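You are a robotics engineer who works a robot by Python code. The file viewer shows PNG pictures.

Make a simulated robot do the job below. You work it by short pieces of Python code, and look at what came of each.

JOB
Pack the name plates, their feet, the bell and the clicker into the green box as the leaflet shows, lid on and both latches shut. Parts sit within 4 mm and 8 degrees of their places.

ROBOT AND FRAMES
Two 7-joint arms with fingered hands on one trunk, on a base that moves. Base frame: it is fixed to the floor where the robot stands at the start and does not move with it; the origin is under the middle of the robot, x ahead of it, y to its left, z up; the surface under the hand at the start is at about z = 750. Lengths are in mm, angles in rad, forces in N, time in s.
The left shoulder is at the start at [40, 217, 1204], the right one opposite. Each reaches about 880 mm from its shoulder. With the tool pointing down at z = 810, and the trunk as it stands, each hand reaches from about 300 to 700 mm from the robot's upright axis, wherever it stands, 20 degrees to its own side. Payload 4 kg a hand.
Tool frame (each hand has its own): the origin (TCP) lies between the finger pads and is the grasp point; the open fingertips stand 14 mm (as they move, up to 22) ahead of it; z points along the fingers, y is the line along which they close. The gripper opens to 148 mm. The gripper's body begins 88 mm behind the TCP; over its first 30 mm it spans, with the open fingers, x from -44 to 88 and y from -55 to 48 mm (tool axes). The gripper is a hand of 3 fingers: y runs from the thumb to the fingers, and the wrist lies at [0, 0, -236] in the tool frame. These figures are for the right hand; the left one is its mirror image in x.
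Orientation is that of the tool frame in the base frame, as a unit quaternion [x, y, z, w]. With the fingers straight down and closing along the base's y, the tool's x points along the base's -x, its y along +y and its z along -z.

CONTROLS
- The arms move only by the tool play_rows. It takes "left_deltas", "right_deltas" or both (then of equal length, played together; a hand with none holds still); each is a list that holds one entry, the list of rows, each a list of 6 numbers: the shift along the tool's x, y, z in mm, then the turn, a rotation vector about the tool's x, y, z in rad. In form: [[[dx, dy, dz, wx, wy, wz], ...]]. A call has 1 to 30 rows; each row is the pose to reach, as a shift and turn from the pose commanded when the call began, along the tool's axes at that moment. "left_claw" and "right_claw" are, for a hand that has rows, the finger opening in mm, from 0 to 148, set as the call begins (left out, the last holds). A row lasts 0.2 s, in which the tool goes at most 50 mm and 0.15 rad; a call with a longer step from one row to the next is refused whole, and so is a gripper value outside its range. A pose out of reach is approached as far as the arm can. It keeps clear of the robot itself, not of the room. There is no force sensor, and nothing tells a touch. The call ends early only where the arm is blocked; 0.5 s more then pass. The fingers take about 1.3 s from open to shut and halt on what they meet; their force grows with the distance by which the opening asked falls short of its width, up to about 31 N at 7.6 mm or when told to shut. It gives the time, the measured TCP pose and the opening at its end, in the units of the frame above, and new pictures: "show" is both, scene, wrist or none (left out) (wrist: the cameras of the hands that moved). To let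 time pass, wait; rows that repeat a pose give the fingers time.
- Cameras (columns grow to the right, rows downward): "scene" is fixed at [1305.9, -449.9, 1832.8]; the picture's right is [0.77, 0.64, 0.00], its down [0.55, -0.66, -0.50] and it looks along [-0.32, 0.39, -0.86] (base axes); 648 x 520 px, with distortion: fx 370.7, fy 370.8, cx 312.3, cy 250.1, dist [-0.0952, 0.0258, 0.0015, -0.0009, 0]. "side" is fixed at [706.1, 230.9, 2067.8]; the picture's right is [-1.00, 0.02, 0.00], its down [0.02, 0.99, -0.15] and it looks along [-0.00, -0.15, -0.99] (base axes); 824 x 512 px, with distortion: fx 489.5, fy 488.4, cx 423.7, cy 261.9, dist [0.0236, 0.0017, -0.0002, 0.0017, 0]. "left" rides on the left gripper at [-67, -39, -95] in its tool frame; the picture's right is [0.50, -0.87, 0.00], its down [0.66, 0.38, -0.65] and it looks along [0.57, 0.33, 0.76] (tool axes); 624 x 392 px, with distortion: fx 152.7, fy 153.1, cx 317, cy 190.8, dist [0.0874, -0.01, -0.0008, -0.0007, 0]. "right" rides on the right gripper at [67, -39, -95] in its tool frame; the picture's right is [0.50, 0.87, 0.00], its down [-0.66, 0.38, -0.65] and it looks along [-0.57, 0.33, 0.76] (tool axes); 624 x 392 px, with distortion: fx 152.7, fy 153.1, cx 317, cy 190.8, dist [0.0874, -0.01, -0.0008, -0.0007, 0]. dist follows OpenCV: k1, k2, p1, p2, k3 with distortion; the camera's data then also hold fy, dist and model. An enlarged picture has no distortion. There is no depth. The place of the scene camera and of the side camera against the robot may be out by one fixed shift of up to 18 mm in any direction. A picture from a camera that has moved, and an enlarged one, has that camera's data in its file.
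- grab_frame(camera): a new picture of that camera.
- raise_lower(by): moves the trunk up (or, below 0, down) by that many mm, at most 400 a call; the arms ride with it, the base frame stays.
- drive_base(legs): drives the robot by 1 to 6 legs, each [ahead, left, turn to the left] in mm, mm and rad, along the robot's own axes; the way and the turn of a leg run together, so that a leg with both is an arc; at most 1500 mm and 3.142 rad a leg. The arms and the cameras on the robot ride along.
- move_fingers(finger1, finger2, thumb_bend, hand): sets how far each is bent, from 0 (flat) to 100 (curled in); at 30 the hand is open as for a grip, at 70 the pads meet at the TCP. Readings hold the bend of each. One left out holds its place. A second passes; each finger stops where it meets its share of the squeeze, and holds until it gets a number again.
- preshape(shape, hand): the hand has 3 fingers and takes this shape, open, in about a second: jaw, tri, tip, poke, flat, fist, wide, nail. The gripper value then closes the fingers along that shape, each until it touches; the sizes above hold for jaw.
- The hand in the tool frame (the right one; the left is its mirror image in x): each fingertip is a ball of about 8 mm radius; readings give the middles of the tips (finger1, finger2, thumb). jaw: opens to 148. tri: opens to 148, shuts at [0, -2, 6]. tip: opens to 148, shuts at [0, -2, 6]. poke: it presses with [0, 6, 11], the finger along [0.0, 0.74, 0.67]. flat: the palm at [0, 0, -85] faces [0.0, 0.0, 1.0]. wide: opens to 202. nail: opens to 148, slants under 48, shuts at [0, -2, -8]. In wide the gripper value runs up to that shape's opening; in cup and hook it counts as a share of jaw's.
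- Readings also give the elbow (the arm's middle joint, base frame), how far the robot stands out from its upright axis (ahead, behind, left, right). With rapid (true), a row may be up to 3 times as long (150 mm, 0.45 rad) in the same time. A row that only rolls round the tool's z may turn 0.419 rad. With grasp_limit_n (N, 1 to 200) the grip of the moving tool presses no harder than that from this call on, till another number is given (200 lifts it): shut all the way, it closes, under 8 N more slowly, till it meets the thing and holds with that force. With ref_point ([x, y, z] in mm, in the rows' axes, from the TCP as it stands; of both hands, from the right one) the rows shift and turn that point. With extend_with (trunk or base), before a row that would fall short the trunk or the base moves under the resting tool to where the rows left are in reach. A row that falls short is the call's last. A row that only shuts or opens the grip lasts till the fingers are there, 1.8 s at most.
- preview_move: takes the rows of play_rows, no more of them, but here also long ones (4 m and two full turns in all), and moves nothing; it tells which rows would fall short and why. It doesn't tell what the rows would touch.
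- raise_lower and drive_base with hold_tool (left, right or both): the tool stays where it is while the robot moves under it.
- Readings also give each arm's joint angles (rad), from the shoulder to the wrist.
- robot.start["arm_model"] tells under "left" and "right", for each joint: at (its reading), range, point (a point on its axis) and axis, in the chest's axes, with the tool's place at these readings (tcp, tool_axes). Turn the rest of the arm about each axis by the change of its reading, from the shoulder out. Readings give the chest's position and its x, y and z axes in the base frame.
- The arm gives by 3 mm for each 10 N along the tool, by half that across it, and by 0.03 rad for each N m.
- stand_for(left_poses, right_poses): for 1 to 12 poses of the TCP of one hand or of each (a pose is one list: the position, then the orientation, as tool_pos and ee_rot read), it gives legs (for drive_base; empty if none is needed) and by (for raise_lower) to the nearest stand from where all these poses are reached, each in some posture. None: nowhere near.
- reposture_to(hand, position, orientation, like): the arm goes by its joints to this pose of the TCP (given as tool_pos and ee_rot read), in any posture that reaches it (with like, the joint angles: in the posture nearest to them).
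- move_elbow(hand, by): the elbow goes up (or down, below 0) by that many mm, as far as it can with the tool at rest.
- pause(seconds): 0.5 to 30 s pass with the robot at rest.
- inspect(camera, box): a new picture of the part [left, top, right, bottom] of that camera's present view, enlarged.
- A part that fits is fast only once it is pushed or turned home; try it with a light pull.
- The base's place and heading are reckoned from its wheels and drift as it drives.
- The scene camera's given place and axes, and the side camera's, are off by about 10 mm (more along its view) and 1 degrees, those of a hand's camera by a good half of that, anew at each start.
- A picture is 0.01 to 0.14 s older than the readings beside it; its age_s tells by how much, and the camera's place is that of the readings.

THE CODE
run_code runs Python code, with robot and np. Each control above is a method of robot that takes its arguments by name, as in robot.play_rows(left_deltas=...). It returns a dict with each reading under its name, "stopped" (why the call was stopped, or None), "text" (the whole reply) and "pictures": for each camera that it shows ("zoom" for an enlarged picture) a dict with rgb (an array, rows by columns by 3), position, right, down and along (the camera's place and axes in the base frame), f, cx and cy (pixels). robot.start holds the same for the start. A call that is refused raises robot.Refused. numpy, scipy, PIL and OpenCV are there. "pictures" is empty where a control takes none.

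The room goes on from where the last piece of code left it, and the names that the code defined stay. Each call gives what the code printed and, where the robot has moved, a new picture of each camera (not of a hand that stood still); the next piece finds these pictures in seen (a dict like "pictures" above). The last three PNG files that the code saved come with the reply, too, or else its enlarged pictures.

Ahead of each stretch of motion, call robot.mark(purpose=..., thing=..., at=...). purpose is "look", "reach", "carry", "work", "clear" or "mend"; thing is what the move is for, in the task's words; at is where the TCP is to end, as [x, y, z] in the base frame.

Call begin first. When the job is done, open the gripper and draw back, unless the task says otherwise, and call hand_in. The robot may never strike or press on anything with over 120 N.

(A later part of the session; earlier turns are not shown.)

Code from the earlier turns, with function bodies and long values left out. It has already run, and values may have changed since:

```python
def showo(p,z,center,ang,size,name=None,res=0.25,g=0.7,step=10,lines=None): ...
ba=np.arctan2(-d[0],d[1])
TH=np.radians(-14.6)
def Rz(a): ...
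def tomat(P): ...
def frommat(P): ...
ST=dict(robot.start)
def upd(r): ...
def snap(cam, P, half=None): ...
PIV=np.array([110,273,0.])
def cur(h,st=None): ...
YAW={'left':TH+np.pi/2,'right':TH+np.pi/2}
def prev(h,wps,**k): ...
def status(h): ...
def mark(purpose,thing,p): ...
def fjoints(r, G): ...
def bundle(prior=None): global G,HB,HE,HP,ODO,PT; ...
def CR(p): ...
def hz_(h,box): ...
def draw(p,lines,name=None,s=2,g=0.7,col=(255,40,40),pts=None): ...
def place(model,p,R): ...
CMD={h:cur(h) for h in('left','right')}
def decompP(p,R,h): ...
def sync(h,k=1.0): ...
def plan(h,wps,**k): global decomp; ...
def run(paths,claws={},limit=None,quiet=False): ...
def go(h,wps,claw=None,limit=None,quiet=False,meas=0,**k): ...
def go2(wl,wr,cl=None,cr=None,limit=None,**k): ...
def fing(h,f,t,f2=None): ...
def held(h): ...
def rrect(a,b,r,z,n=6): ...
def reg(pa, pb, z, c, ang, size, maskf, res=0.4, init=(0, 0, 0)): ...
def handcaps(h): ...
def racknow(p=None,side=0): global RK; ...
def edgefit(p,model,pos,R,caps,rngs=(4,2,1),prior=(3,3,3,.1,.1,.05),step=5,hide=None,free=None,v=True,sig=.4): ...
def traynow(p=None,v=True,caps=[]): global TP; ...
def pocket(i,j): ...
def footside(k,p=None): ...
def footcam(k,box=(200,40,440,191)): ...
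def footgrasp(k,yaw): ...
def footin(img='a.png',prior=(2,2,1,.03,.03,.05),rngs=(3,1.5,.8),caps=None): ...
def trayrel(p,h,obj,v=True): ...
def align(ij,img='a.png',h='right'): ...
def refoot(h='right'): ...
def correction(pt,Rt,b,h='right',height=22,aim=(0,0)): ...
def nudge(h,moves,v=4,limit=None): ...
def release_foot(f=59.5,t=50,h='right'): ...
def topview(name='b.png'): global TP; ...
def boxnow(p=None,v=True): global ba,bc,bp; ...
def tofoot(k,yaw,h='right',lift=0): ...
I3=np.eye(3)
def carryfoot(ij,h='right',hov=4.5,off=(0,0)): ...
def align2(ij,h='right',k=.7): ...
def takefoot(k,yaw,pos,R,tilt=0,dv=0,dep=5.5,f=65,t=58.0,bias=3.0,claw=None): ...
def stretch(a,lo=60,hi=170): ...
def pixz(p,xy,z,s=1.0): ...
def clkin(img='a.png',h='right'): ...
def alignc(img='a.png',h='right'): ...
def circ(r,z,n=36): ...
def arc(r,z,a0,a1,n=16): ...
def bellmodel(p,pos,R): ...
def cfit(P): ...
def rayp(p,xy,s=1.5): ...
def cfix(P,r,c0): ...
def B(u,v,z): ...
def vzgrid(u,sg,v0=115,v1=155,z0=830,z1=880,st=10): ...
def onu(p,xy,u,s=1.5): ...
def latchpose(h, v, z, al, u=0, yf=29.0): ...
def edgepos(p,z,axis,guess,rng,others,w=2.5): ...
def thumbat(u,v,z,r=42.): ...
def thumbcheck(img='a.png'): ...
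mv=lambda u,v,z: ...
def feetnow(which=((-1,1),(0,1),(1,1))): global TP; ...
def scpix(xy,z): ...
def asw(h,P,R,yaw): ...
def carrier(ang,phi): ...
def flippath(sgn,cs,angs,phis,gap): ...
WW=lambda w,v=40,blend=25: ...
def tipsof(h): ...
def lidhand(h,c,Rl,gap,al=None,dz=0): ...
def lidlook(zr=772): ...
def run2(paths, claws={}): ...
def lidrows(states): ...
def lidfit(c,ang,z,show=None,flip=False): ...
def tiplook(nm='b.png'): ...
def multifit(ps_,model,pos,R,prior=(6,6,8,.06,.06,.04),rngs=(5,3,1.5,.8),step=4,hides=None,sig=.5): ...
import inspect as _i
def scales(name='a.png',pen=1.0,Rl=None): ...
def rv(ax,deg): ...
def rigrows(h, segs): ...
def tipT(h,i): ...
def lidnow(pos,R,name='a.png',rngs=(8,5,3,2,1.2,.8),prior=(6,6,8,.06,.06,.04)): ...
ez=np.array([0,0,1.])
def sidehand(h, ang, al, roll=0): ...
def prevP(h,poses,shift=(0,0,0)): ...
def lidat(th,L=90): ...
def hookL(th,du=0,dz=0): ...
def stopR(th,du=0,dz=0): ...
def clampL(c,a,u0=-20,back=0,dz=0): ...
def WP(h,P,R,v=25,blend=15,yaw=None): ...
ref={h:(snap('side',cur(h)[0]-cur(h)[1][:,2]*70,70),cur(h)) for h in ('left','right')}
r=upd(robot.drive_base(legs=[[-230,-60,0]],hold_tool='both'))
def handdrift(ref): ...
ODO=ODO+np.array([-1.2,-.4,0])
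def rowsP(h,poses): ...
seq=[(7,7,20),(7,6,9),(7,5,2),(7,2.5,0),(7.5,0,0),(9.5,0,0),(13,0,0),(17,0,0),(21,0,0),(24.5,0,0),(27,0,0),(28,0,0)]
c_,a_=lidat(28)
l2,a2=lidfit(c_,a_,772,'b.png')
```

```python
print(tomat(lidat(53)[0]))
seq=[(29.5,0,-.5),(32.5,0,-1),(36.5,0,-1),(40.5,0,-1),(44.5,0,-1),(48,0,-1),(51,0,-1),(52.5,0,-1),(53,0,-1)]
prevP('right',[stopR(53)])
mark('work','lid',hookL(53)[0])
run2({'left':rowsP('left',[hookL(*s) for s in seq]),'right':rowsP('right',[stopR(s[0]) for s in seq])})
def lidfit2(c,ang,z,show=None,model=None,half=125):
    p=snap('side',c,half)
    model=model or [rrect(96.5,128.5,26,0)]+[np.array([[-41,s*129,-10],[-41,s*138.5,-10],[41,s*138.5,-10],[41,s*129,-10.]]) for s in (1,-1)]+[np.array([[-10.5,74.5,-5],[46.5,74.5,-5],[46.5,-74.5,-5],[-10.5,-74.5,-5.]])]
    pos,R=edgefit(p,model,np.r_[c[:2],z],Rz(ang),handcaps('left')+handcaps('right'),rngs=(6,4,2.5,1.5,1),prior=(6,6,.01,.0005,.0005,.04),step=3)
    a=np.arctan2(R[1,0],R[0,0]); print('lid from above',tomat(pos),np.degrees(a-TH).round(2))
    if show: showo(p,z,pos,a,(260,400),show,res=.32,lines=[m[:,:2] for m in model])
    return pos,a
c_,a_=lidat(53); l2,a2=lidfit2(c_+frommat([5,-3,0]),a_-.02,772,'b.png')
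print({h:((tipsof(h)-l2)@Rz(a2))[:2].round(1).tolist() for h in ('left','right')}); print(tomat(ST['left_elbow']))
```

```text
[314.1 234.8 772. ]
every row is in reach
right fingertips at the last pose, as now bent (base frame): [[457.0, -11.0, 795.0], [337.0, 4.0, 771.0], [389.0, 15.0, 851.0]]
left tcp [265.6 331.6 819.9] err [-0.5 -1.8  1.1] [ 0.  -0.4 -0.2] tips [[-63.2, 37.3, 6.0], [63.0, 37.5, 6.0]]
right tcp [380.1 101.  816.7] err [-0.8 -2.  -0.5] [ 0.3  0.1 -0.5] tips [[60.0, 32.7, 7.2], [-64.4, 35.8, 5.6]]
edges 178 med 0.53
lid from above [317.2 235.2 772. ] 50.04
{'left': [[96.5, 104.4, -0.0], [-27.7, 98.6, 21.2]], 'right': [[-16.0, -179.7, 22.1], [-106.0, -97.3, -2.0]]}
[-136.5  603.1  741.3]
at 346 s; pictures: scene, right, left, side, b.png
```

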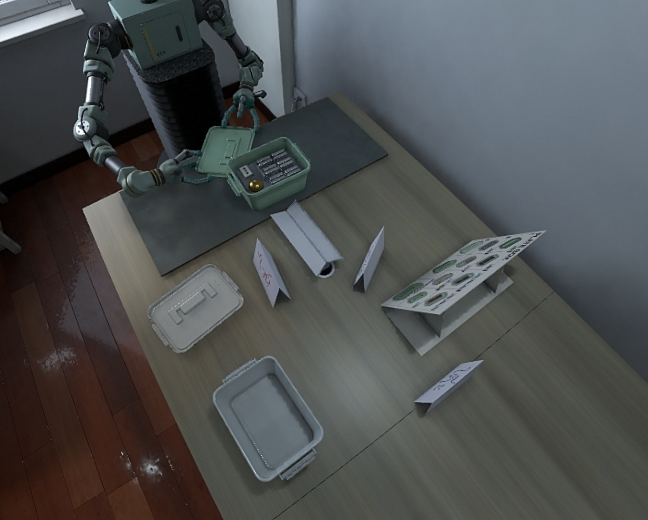

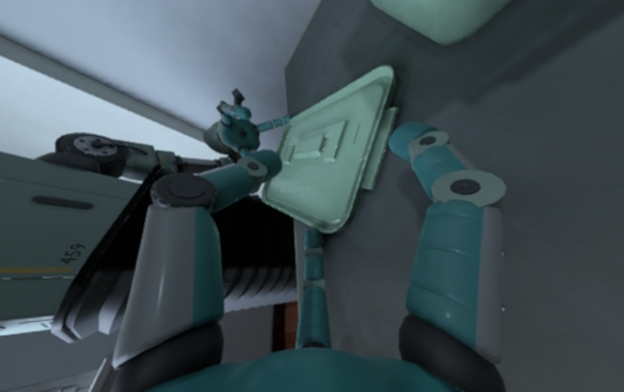

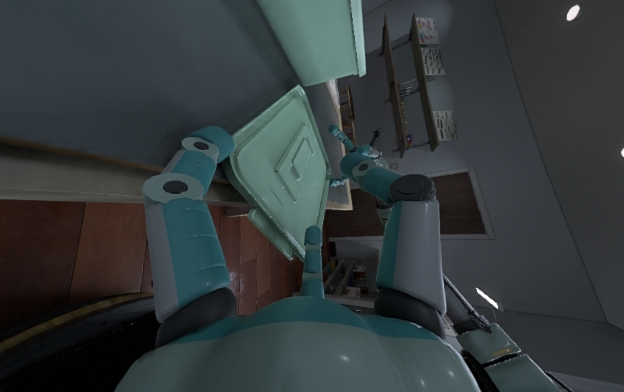

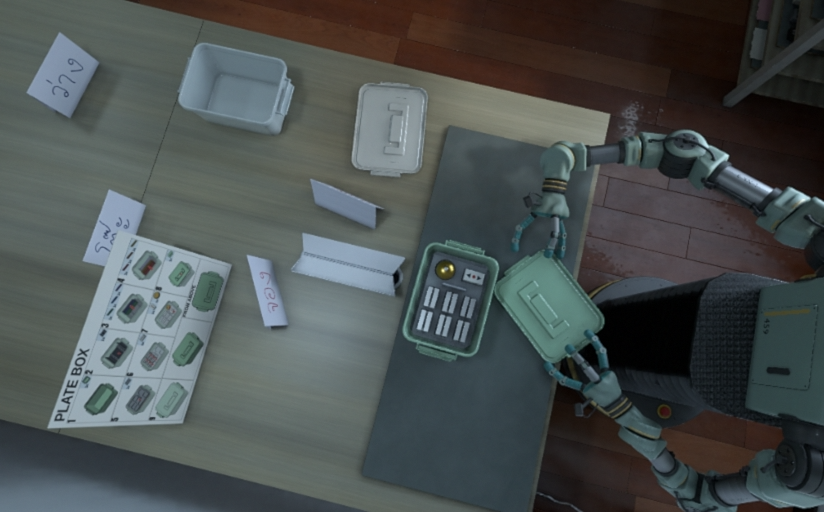

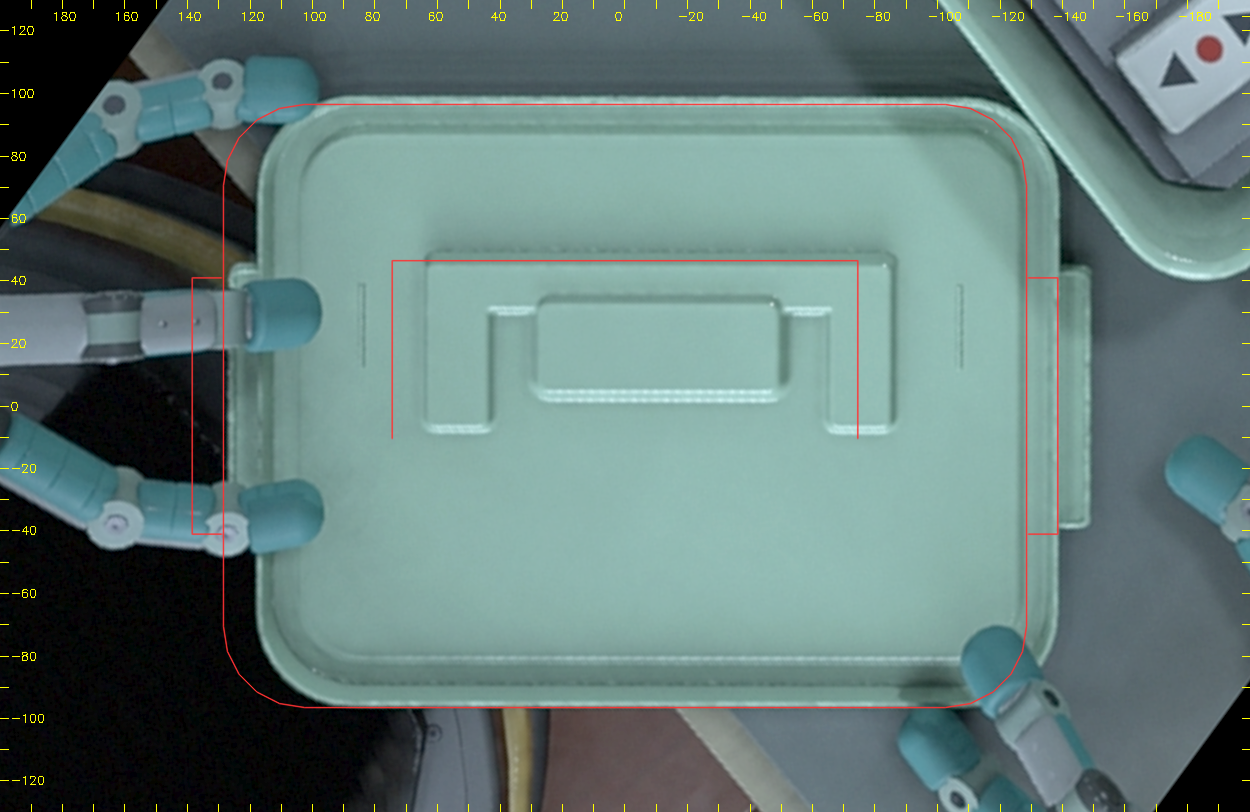

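```python
l2,a2=lidfit2(l2+Rz(a2)@[2,-10.7,0],a2,772,'b.png')
def clampL(c,a,u0=-12,back=0,dz=0):
    R=sidehand('left',a,90); return np.r_[c[:2],0]+Rz(a)@[u0,126.5+back,758.2+dz],R
u2,v2=Rz(a2)[:,0],Rz(a2)[:,1]
PL,RLh=CMD['left']; PR,RRh=CMD['right']
parkR=(frommat([345,-40,950]),sidehand('right',ba,60))
mark('clear','lid',PL+28*v2+10*ez)
go2([WP('left',PL+3*u2+28*v2+10*ez,RLh,v=16)],[WP('right',PR-9*u2+18*ez,RRh,v=14)])
mark('reach','lid',clampL(l2,a2,back=42)[0])
go2([WP('left',*clampL(l2,a2,u0=-5,back=52,dz=25),v=22,blend=20),WP('left',*clampL(l2,a2,back=42,dz=0),v=16)],[WP('right',*parkR,v=35)],cl=50,limit=200)
print(ST['left_fingertips'],tomat(ST['left_elbow']))
pL=hz_('left',[190,70,400,260])
draw(pL,place([rrect(96.5,128.5,26,0)]+[np.array([[-41,129,-10],[-41,138.5,-10],[41,138.5,-10],[41,129,-10.]])],l2,Rz(a2)),'a.png',1.8,.6,pts=tipsof('left'))
```

```text
edges 289 med 0.48
lid from above [326.8 230.5 772. ] 49.9
left mat [244.7 352.2 827.8] yaw 151.01 tilt [-50.51, -62.61] open 80.1 q [-0.13, 0.51, -0.19, 2.41, -2.65, 0.81, -0.18] t 347.6
  rows 3 err [-1.9 -1.5 -1. ] [-0.39, -0.35, -0.01]
right mat [373.4  94.1 834.8] yaw 284.33 tilt [76.28, 5.44] open 76.3 q [1.06, 0.69, -1.16, 1.07, -1.04, 1.54, -2.27] t 347.6
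  rows 3 err [-1.8 -2.  -0.4] [-0.49, 0.15, -0.63]
left mat [189.8 329.3 759.1] yaw 140.14 tilt [-57.61, -69.18] open 51.1 q [-0.32, 0.6, -0.45, 2.2, -2.4, 0.05, -0.41] t 350.4
  rows 8 err [-0.4 -0.5  0.9] [0.24, 0.27, -0.42]
right mat [345.3 -43.2 951.2] yaw 267.66 tilt [60.0, -2.12] open 76.3 q [1.35, 1.04, -1.22, 1.31, -1.22, 1.67, -1.82] t 350.4
  rows 8 err [ 0.3 -3.2  1.2] [-0.33, 0.03, -0.03]
[[-29.7, 16.7, 5.8], [28.3, 16.7, 5.2], [-0.2, -33.1, 5.8]] [-211.9  651.9  776.5]
at 350 s; pictures: scene, right, left, side, b.png, a.png
```

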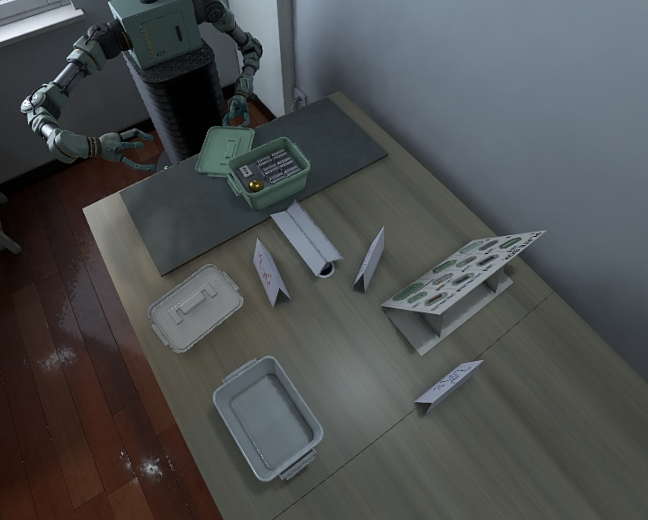

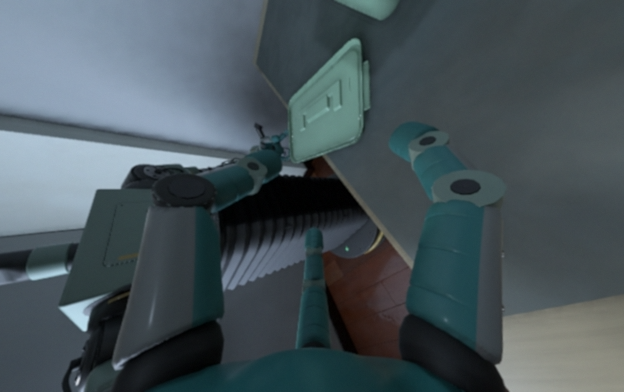

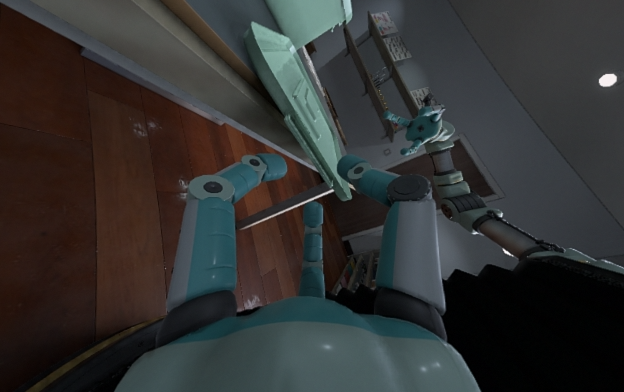

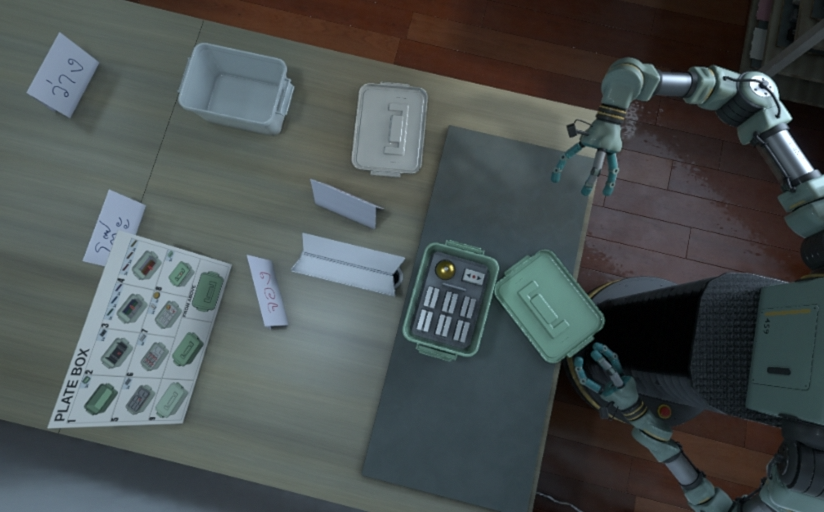

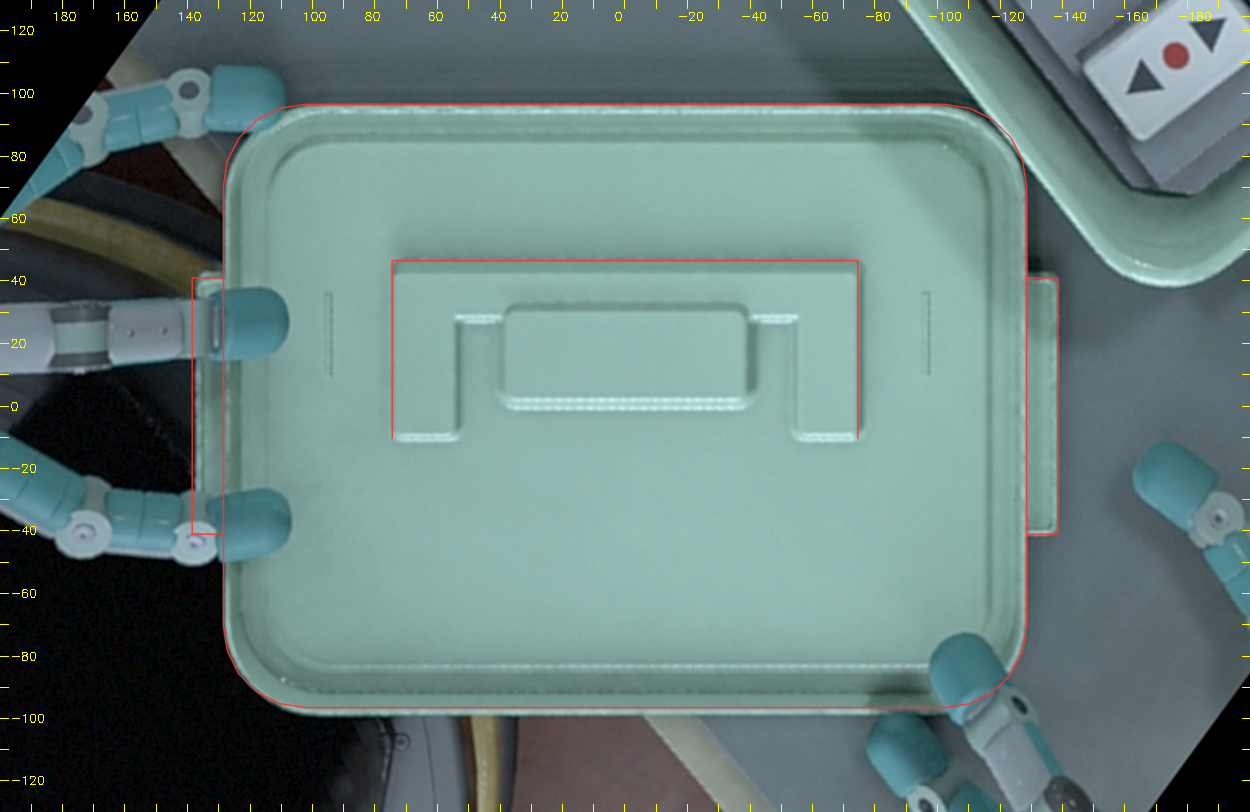

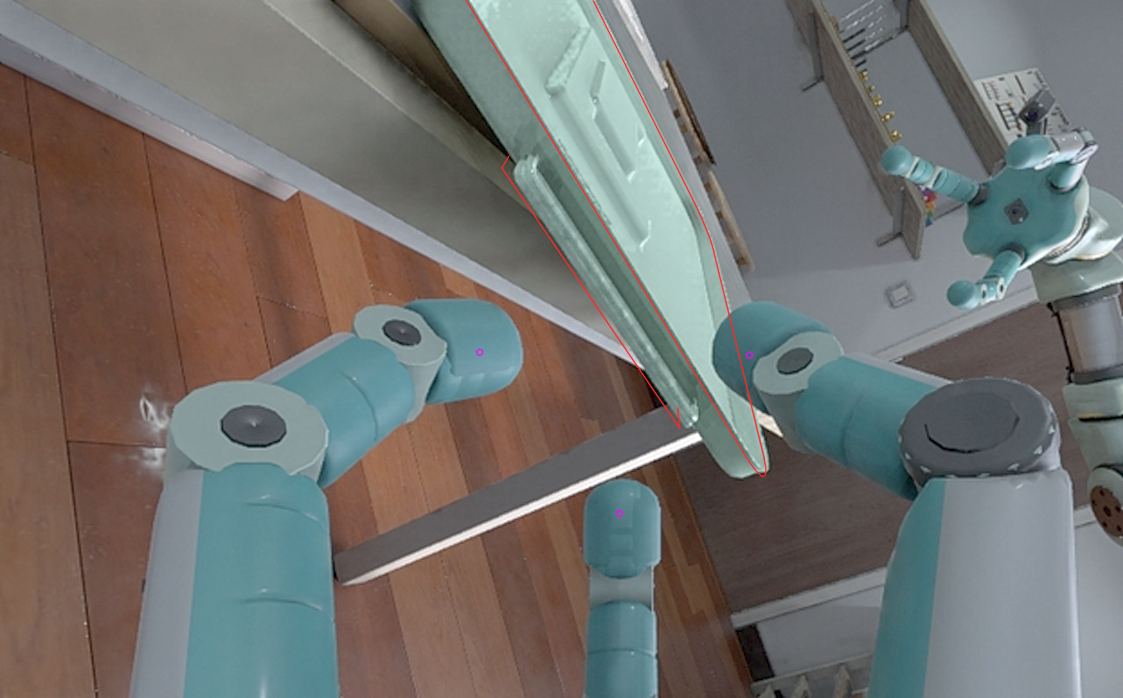

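```python
wp=[WP('left',*clampL(l2,a2,dz=1.3),v=12)]
prev('left',wp)
mark('reach','lid',wp[-1]['w'])
go('left',wp)
def sideL(name='a.png',pos=None,R=None,box=[200,80,400,240]):
    pL=hz_('left',box)
    Ls=[] if pos is None else place([rrect(96.5,128.5,26,0)]+[np.array([[-41,129,-10],[-41,138,-10],[41,138,-10],[41,129,-10.]])],pos,R)
    draw(pL,Ls,name,1.6,.6,pts=tipsof('left'))
sideL('a.png',l2,Rz(a2))
draw(snap('side',cur('left')[0],50),[],'b.png',1.5,.6,pts=tipsof('left'))
```

```text
4 rows: every row is in reach
left fingertips at the last pose, as now bent (base frame): [[319.0, 246.0, 744.0], [271.0, 214.0, 744.0], [295.0, 230.0, 793.0]]
left mat [223.1 301.6 759.2] yaw 139.78 tilt [-58.11, -68.72] open 51.1 q [-0.21, 0.51, -0.47, 2.15, -2.44, 0.16, -0.45] t 351.8
  rows 4 err [ 0.8 -1.1 -0.3] [-0.12, -0.11, 0.15]
at 352 s; pictures: scene, left, side, a.png, b.png
```

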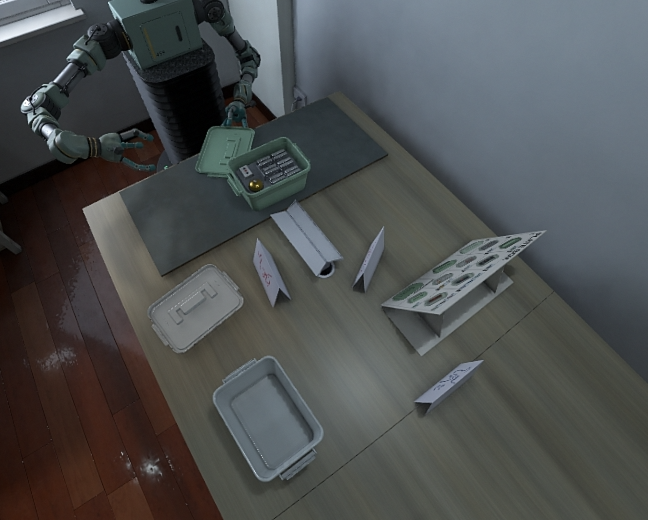

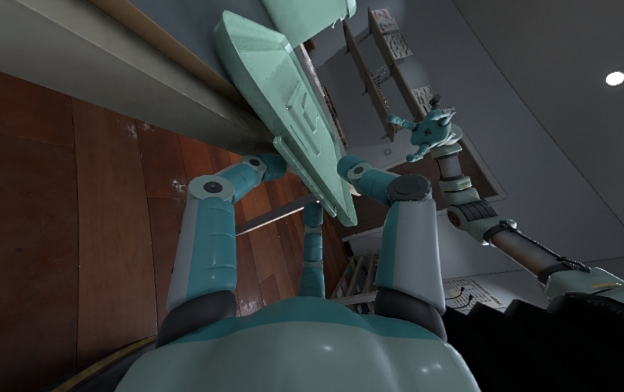

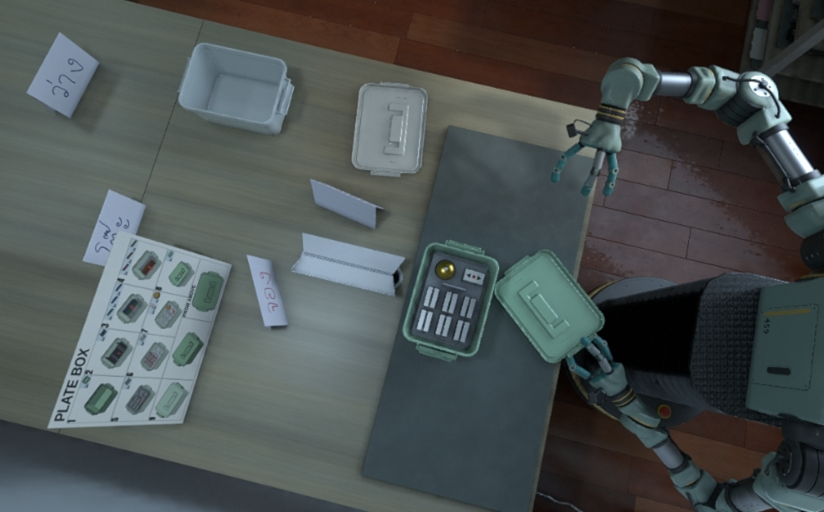

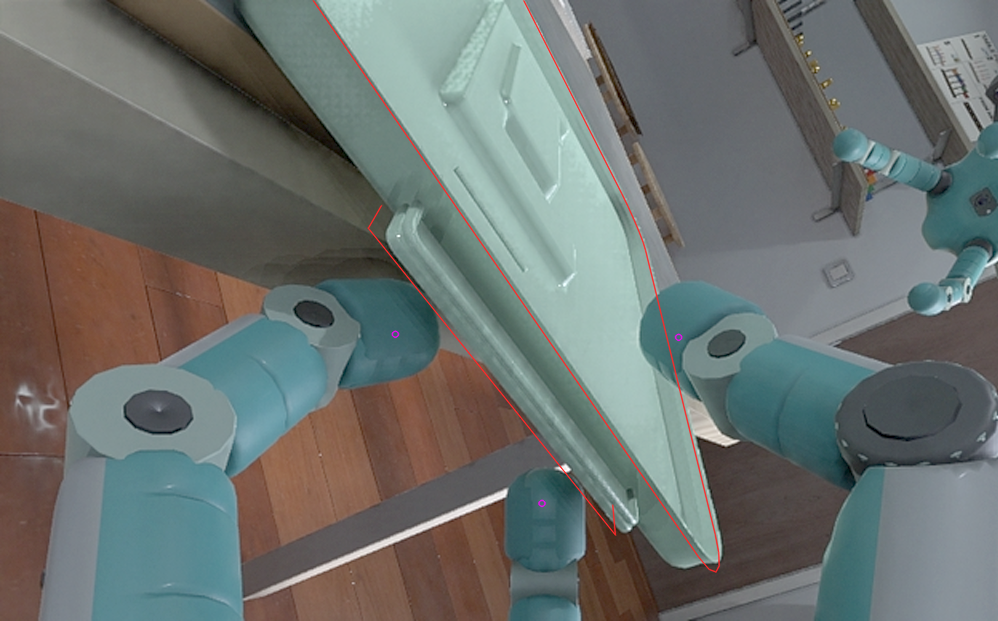

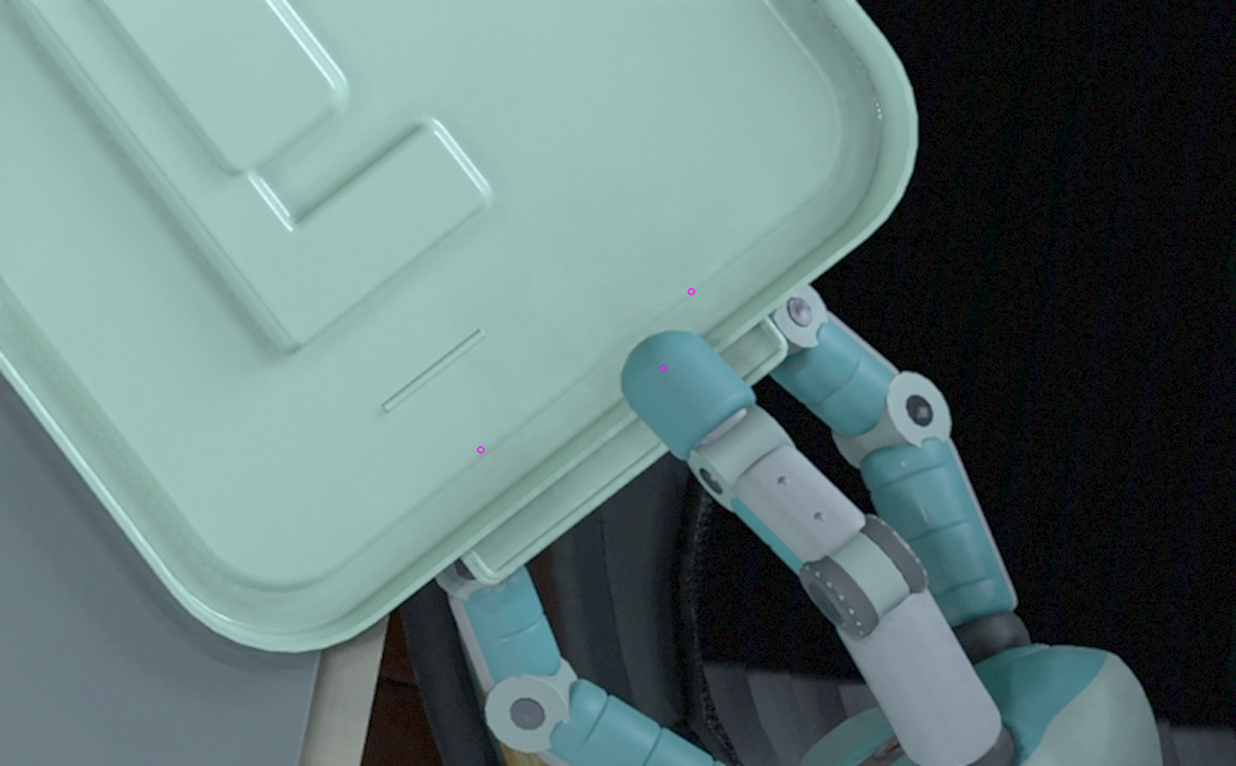

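```python
nudge('left',[(6*v2+.7*ez,I3,cur('left')[0])],v=6)
print(((tipsof('left')-l2)@Rz(a2)).round(1).tolist())
r=upd(robot.play_rows(left_deltas=[[[0,0,0,0,0,0]]],left_claw=12))
status('left'); print(ST['left_fingertips'],ST['left_bend'],((tipsof('left')-l2)@Rz(a2)).round(1).tolist())
sideL('a.png',l2,Rz(a2))
draw(snap('side',cur('left')[0],50),[],'b.png',1.5,.6,pts=tipsof('left'))
```

```text
[[16.8, 125.3, -29.2], [-41.2, 126.1, -29.1], [-12.6, 125.4, 20.6]]
left mat [217.9 305.5 759.8] yaw 139.73 tilt [-58.01, -68.6] open 20.0 q [-0.23, 0.52, -0.46, 2.16, -2.43, 0.15, -0.45] t 354.0
[[-5.1, 3.8, -0.4], [5.6, 4.5, -1.1], [-0.3, -9.2, 1.5]] [73.0, 73.0, 66.0] [[-7.6, 132.0, -15.9], [-18.3, 132.7, -16.7], [-12.4, 130.1, -3.0]]
at 354 s; pictures: scene, left, side, a.png, b.png
```

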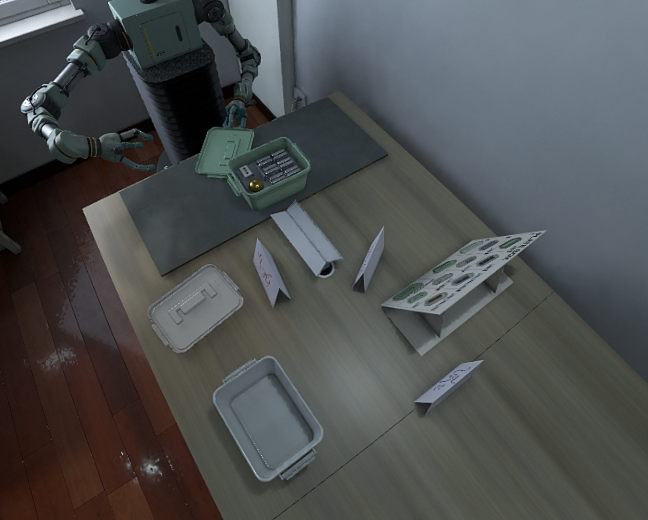

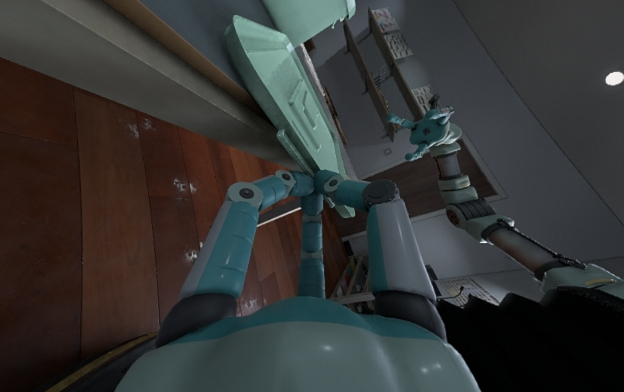

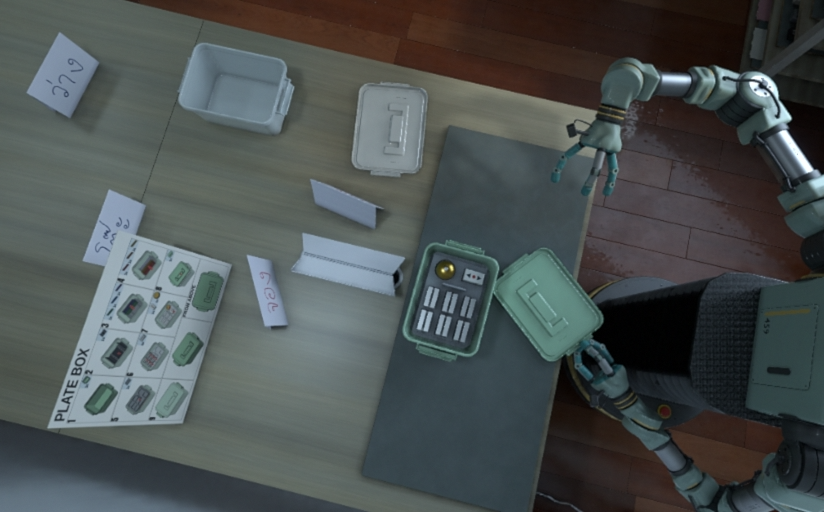

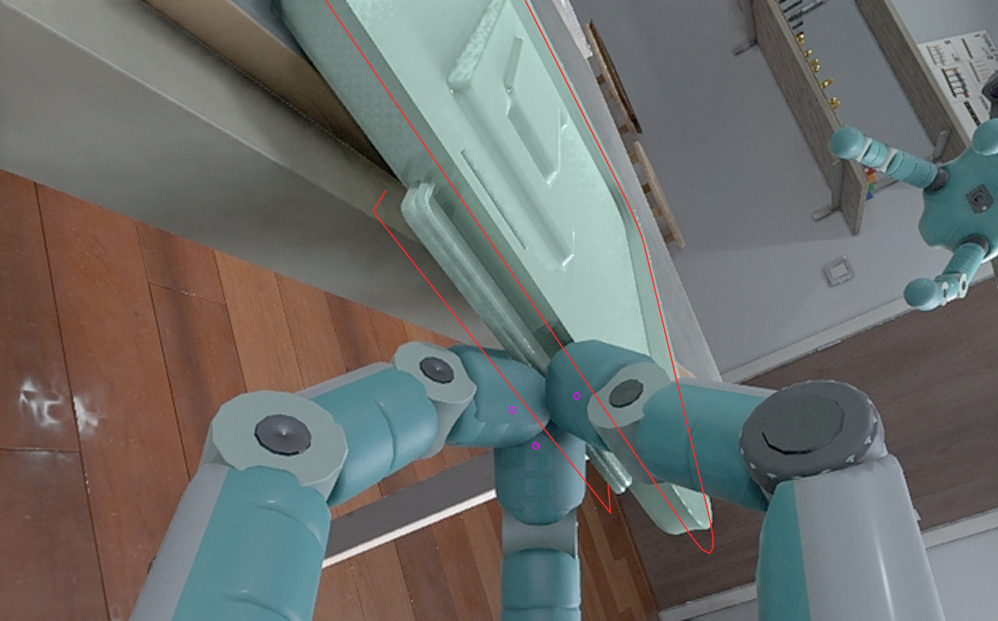

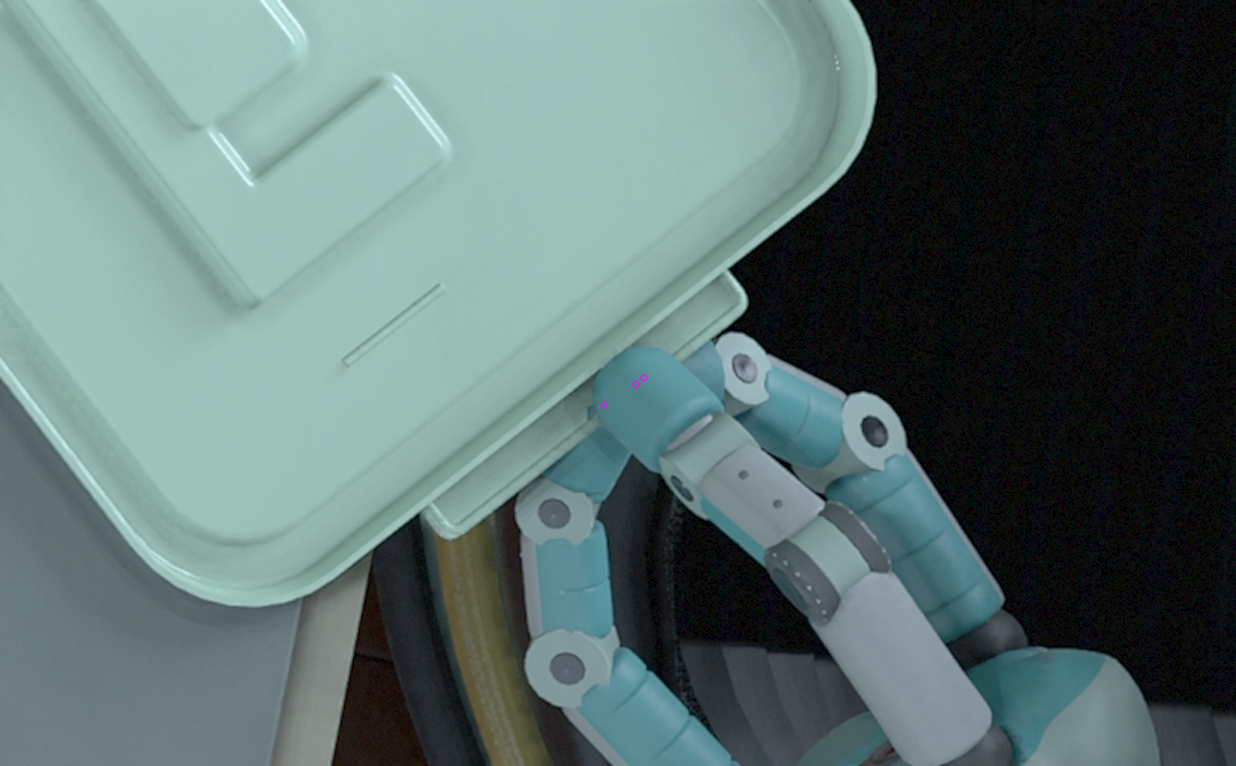

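```python
l2,a2=lidfit2(l2+Rz(a2)@[0,-8,0],a2,769.5,'b.png')
l2[2]=772; u2,v2=Rz(a2)[:,0],Rz(a2)[:,1]
print(((tipsof('left')-l2)@Rz(a2)).round(1).tolist())
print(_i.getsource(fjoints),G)
for r_ in (73,50,34,28,20,14,8): print(r_,[np.round(x,1).tolist() for x in fjoints(r_,G)])
P,R=clampL(l2,a2,u0=-25,back=-9.5,dz=1)
j2,j3=fjoints(28.6,G); er=np.array([-.866,.5,0])
for nm,t in (('tip',er*28.6+[0,0,6]),('dist',er*j3[0]+[0,0,j3[1]]),('mid',er*j2[0]+[0,0,j2[1]])): print(nm,tomat(P+R@t).round(1))
```

```text
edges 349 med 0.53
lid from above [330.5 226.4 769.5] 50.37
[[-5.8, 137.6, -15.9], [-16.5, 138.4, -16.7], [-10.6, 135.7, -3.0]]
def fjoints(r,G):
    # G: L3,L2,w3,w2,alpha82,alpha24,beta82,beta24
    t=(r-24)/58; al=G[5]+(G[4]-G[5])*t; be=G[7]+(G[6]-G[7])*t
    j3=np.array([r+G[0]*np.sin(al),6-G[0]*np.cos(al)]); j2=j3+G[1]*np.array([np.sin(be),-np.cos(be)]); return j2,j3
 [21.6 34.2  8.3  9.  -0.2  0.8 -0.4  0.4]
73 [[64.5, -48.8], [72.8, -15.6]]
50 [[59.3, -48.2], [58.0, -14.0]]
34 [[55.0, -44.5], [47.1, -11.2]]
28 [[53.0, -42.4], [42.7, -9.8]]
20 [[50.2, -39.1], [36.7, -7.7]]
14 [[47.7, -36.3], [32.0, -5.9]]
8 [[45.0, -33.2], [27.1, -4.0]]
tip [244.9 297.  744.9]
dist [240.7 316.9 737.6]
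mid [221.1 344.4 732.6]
at 354 s; pictures: b.png
```

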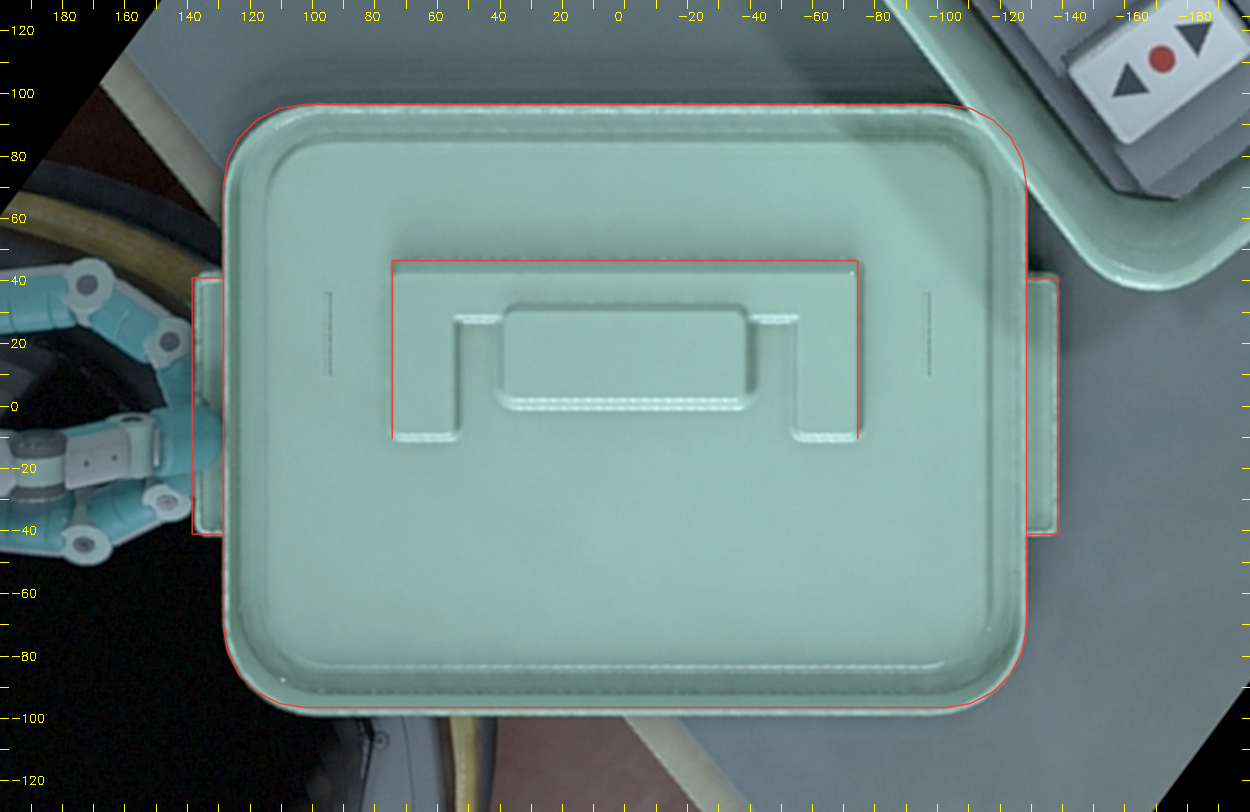

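```python
P,R=clampL(l2,a2,u0=-22,back=-10,dz=1.2)
path=plan('left',[WP('left',P,R,v=9)]); w0=decompP(*CMD['left'],'left')
mark('mend','lid',P)
run({'left':np.vstack([w0,path])},{'left':41})
print(ST['left_fingertips'],((tipsof('left')-l2)@Rz(a2)).round(1).tolist())
sideL('a.png',l2,Rz(a2))
draw(snap('side',cur('left')[0],50),[],'b.png',1.5,.6,pts=tipsof('left'))
```

```text
left mat [226.4 283.  758.6] yaw 140.09 tilt [-57.59, -69.1] open 41.8 q [-0.21, 0.43, -0.46, 2.14, -2.49, 0.22, -0.48] t 356.3
  rows 4 err [-0.4 -0.7 -0.8] [-0.28, -0.12, 0.26]
[[-22.7, 14.5, 6.4], [23.4, 14.6, 4.5], [-0.3, -28.1, 6.0]] [[-0.1, 109.9, -27.8], [-46.2, 112.0, -28.0], [-22.6, 110.3, 14.7]]
at 356 s; pictures: scene, left, side, a.png, b.png
```

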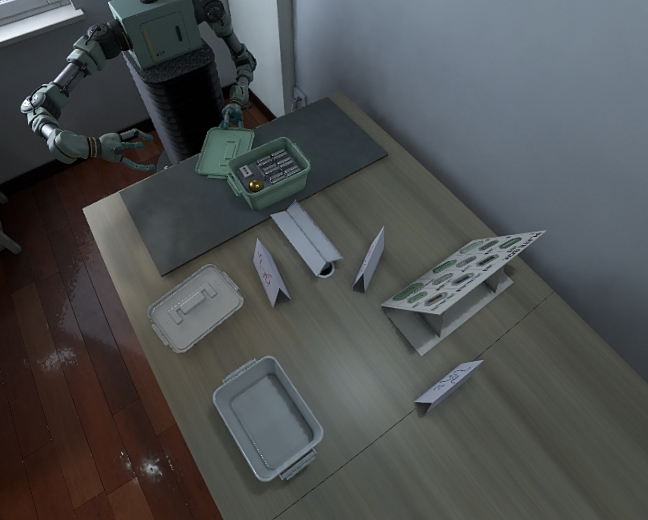

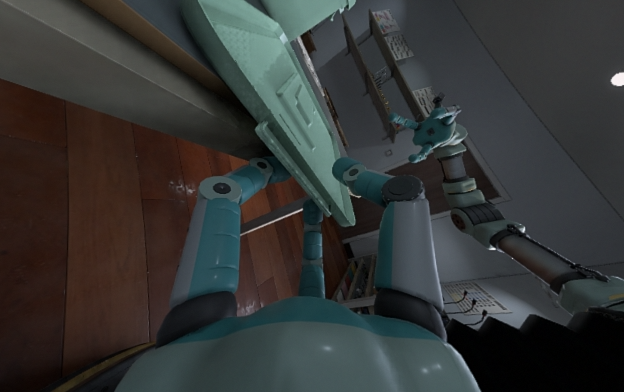

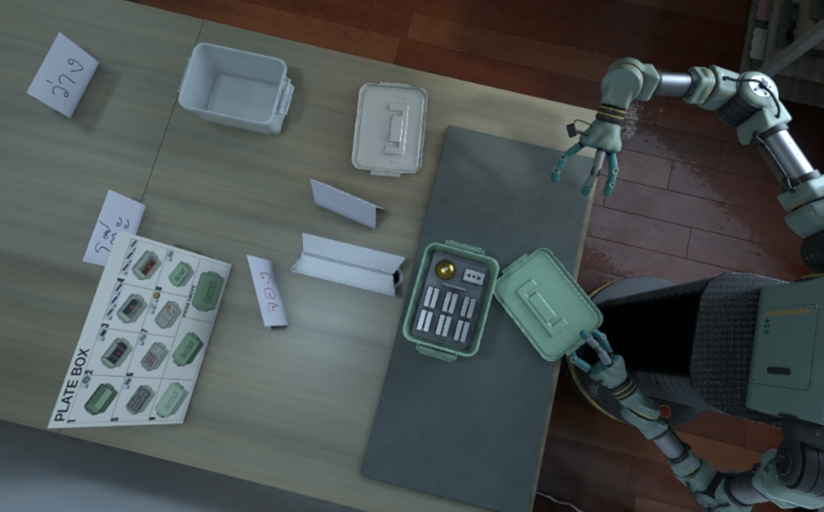

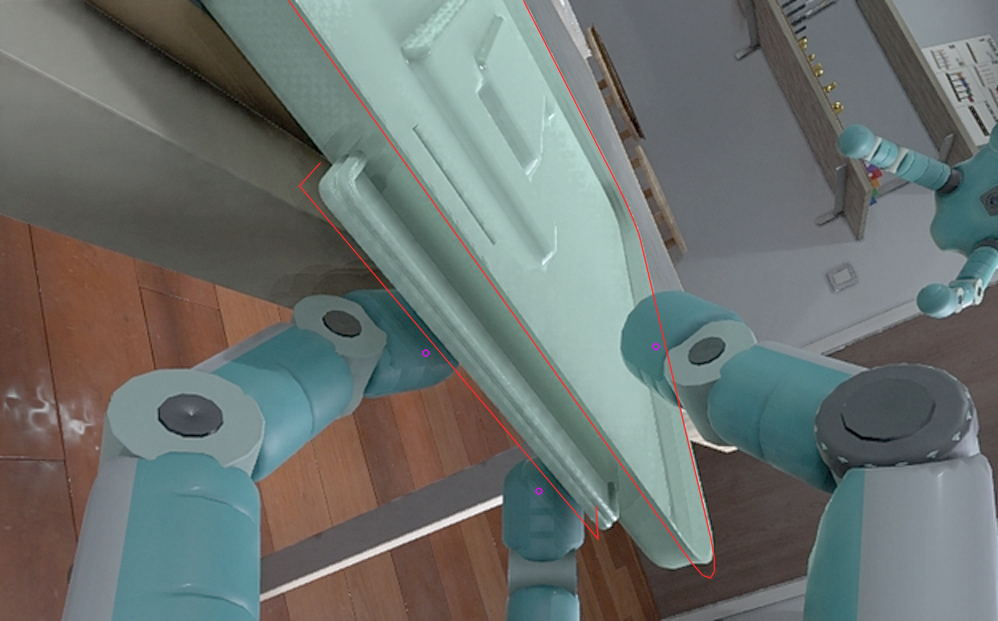

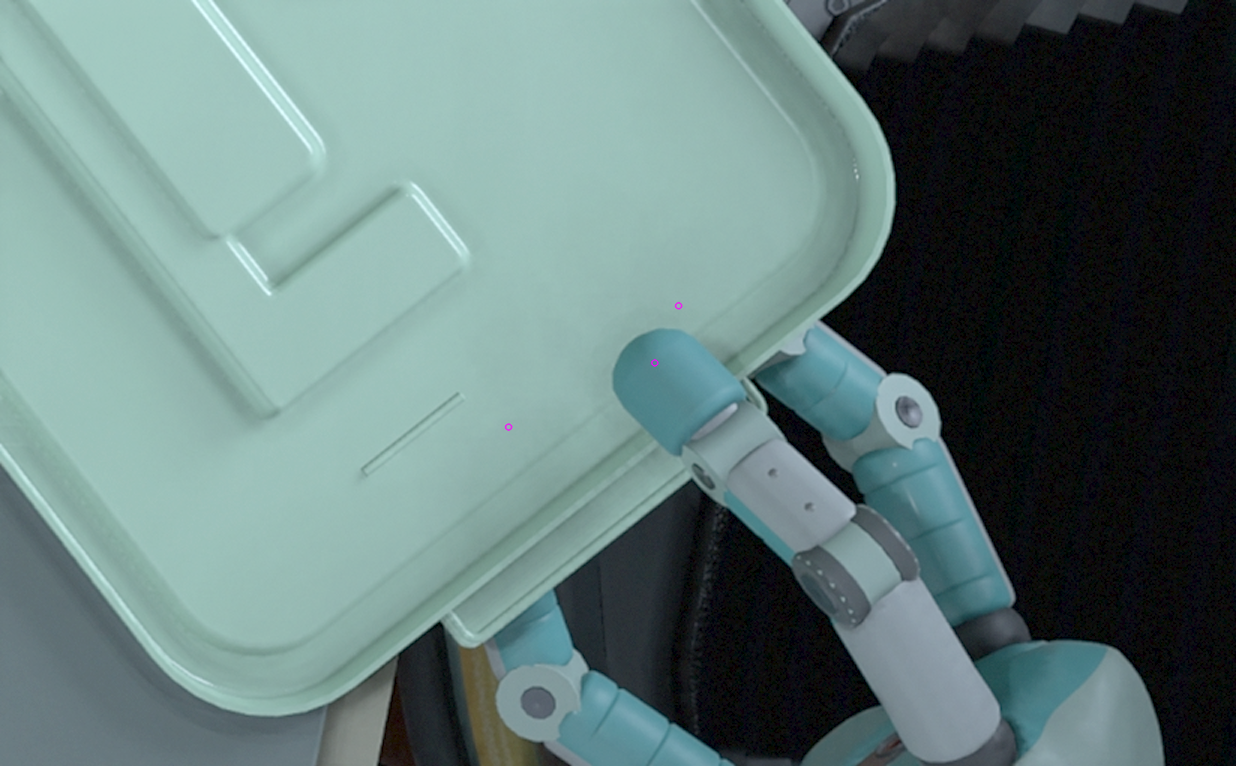

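```python
nudge('left',[(5.5*ez-1.5*v2,I3,cur('left')[0])],v=6)
fing('left',61.5,74)
status('left'); print(((tipsof('left')-l2)@Rz(a2)).round(1).tolist())
sideL('a.png',l2,Rz(a2))
draw(snap('side',cur('left')[0],50),[],'b.png',1.5,.6,pts=tipsof('left'))
```

```text
open 11.7 bend [60.0, 59.0, 72.0] tips [[-22.4, 14.0, 5.6], [22.6, 14.9, 8.5], [-1.1, -0.5, 2.7]]
left mat [227.9 281.4 766. ] yaw 139.94 tilt [-57.61, -69.0] open 11.7 q [-0.21, 0.42, -0.45, 2.16, -2.5, 0.26, -0.49] t 358.3
[[-0.7, 108.4, -19.9], [-45.7, 105.7, -20.9], [-22.0, 111.4, -5.5]]
at 358 s; pictures: scene, left, side, a.png, b.png
```

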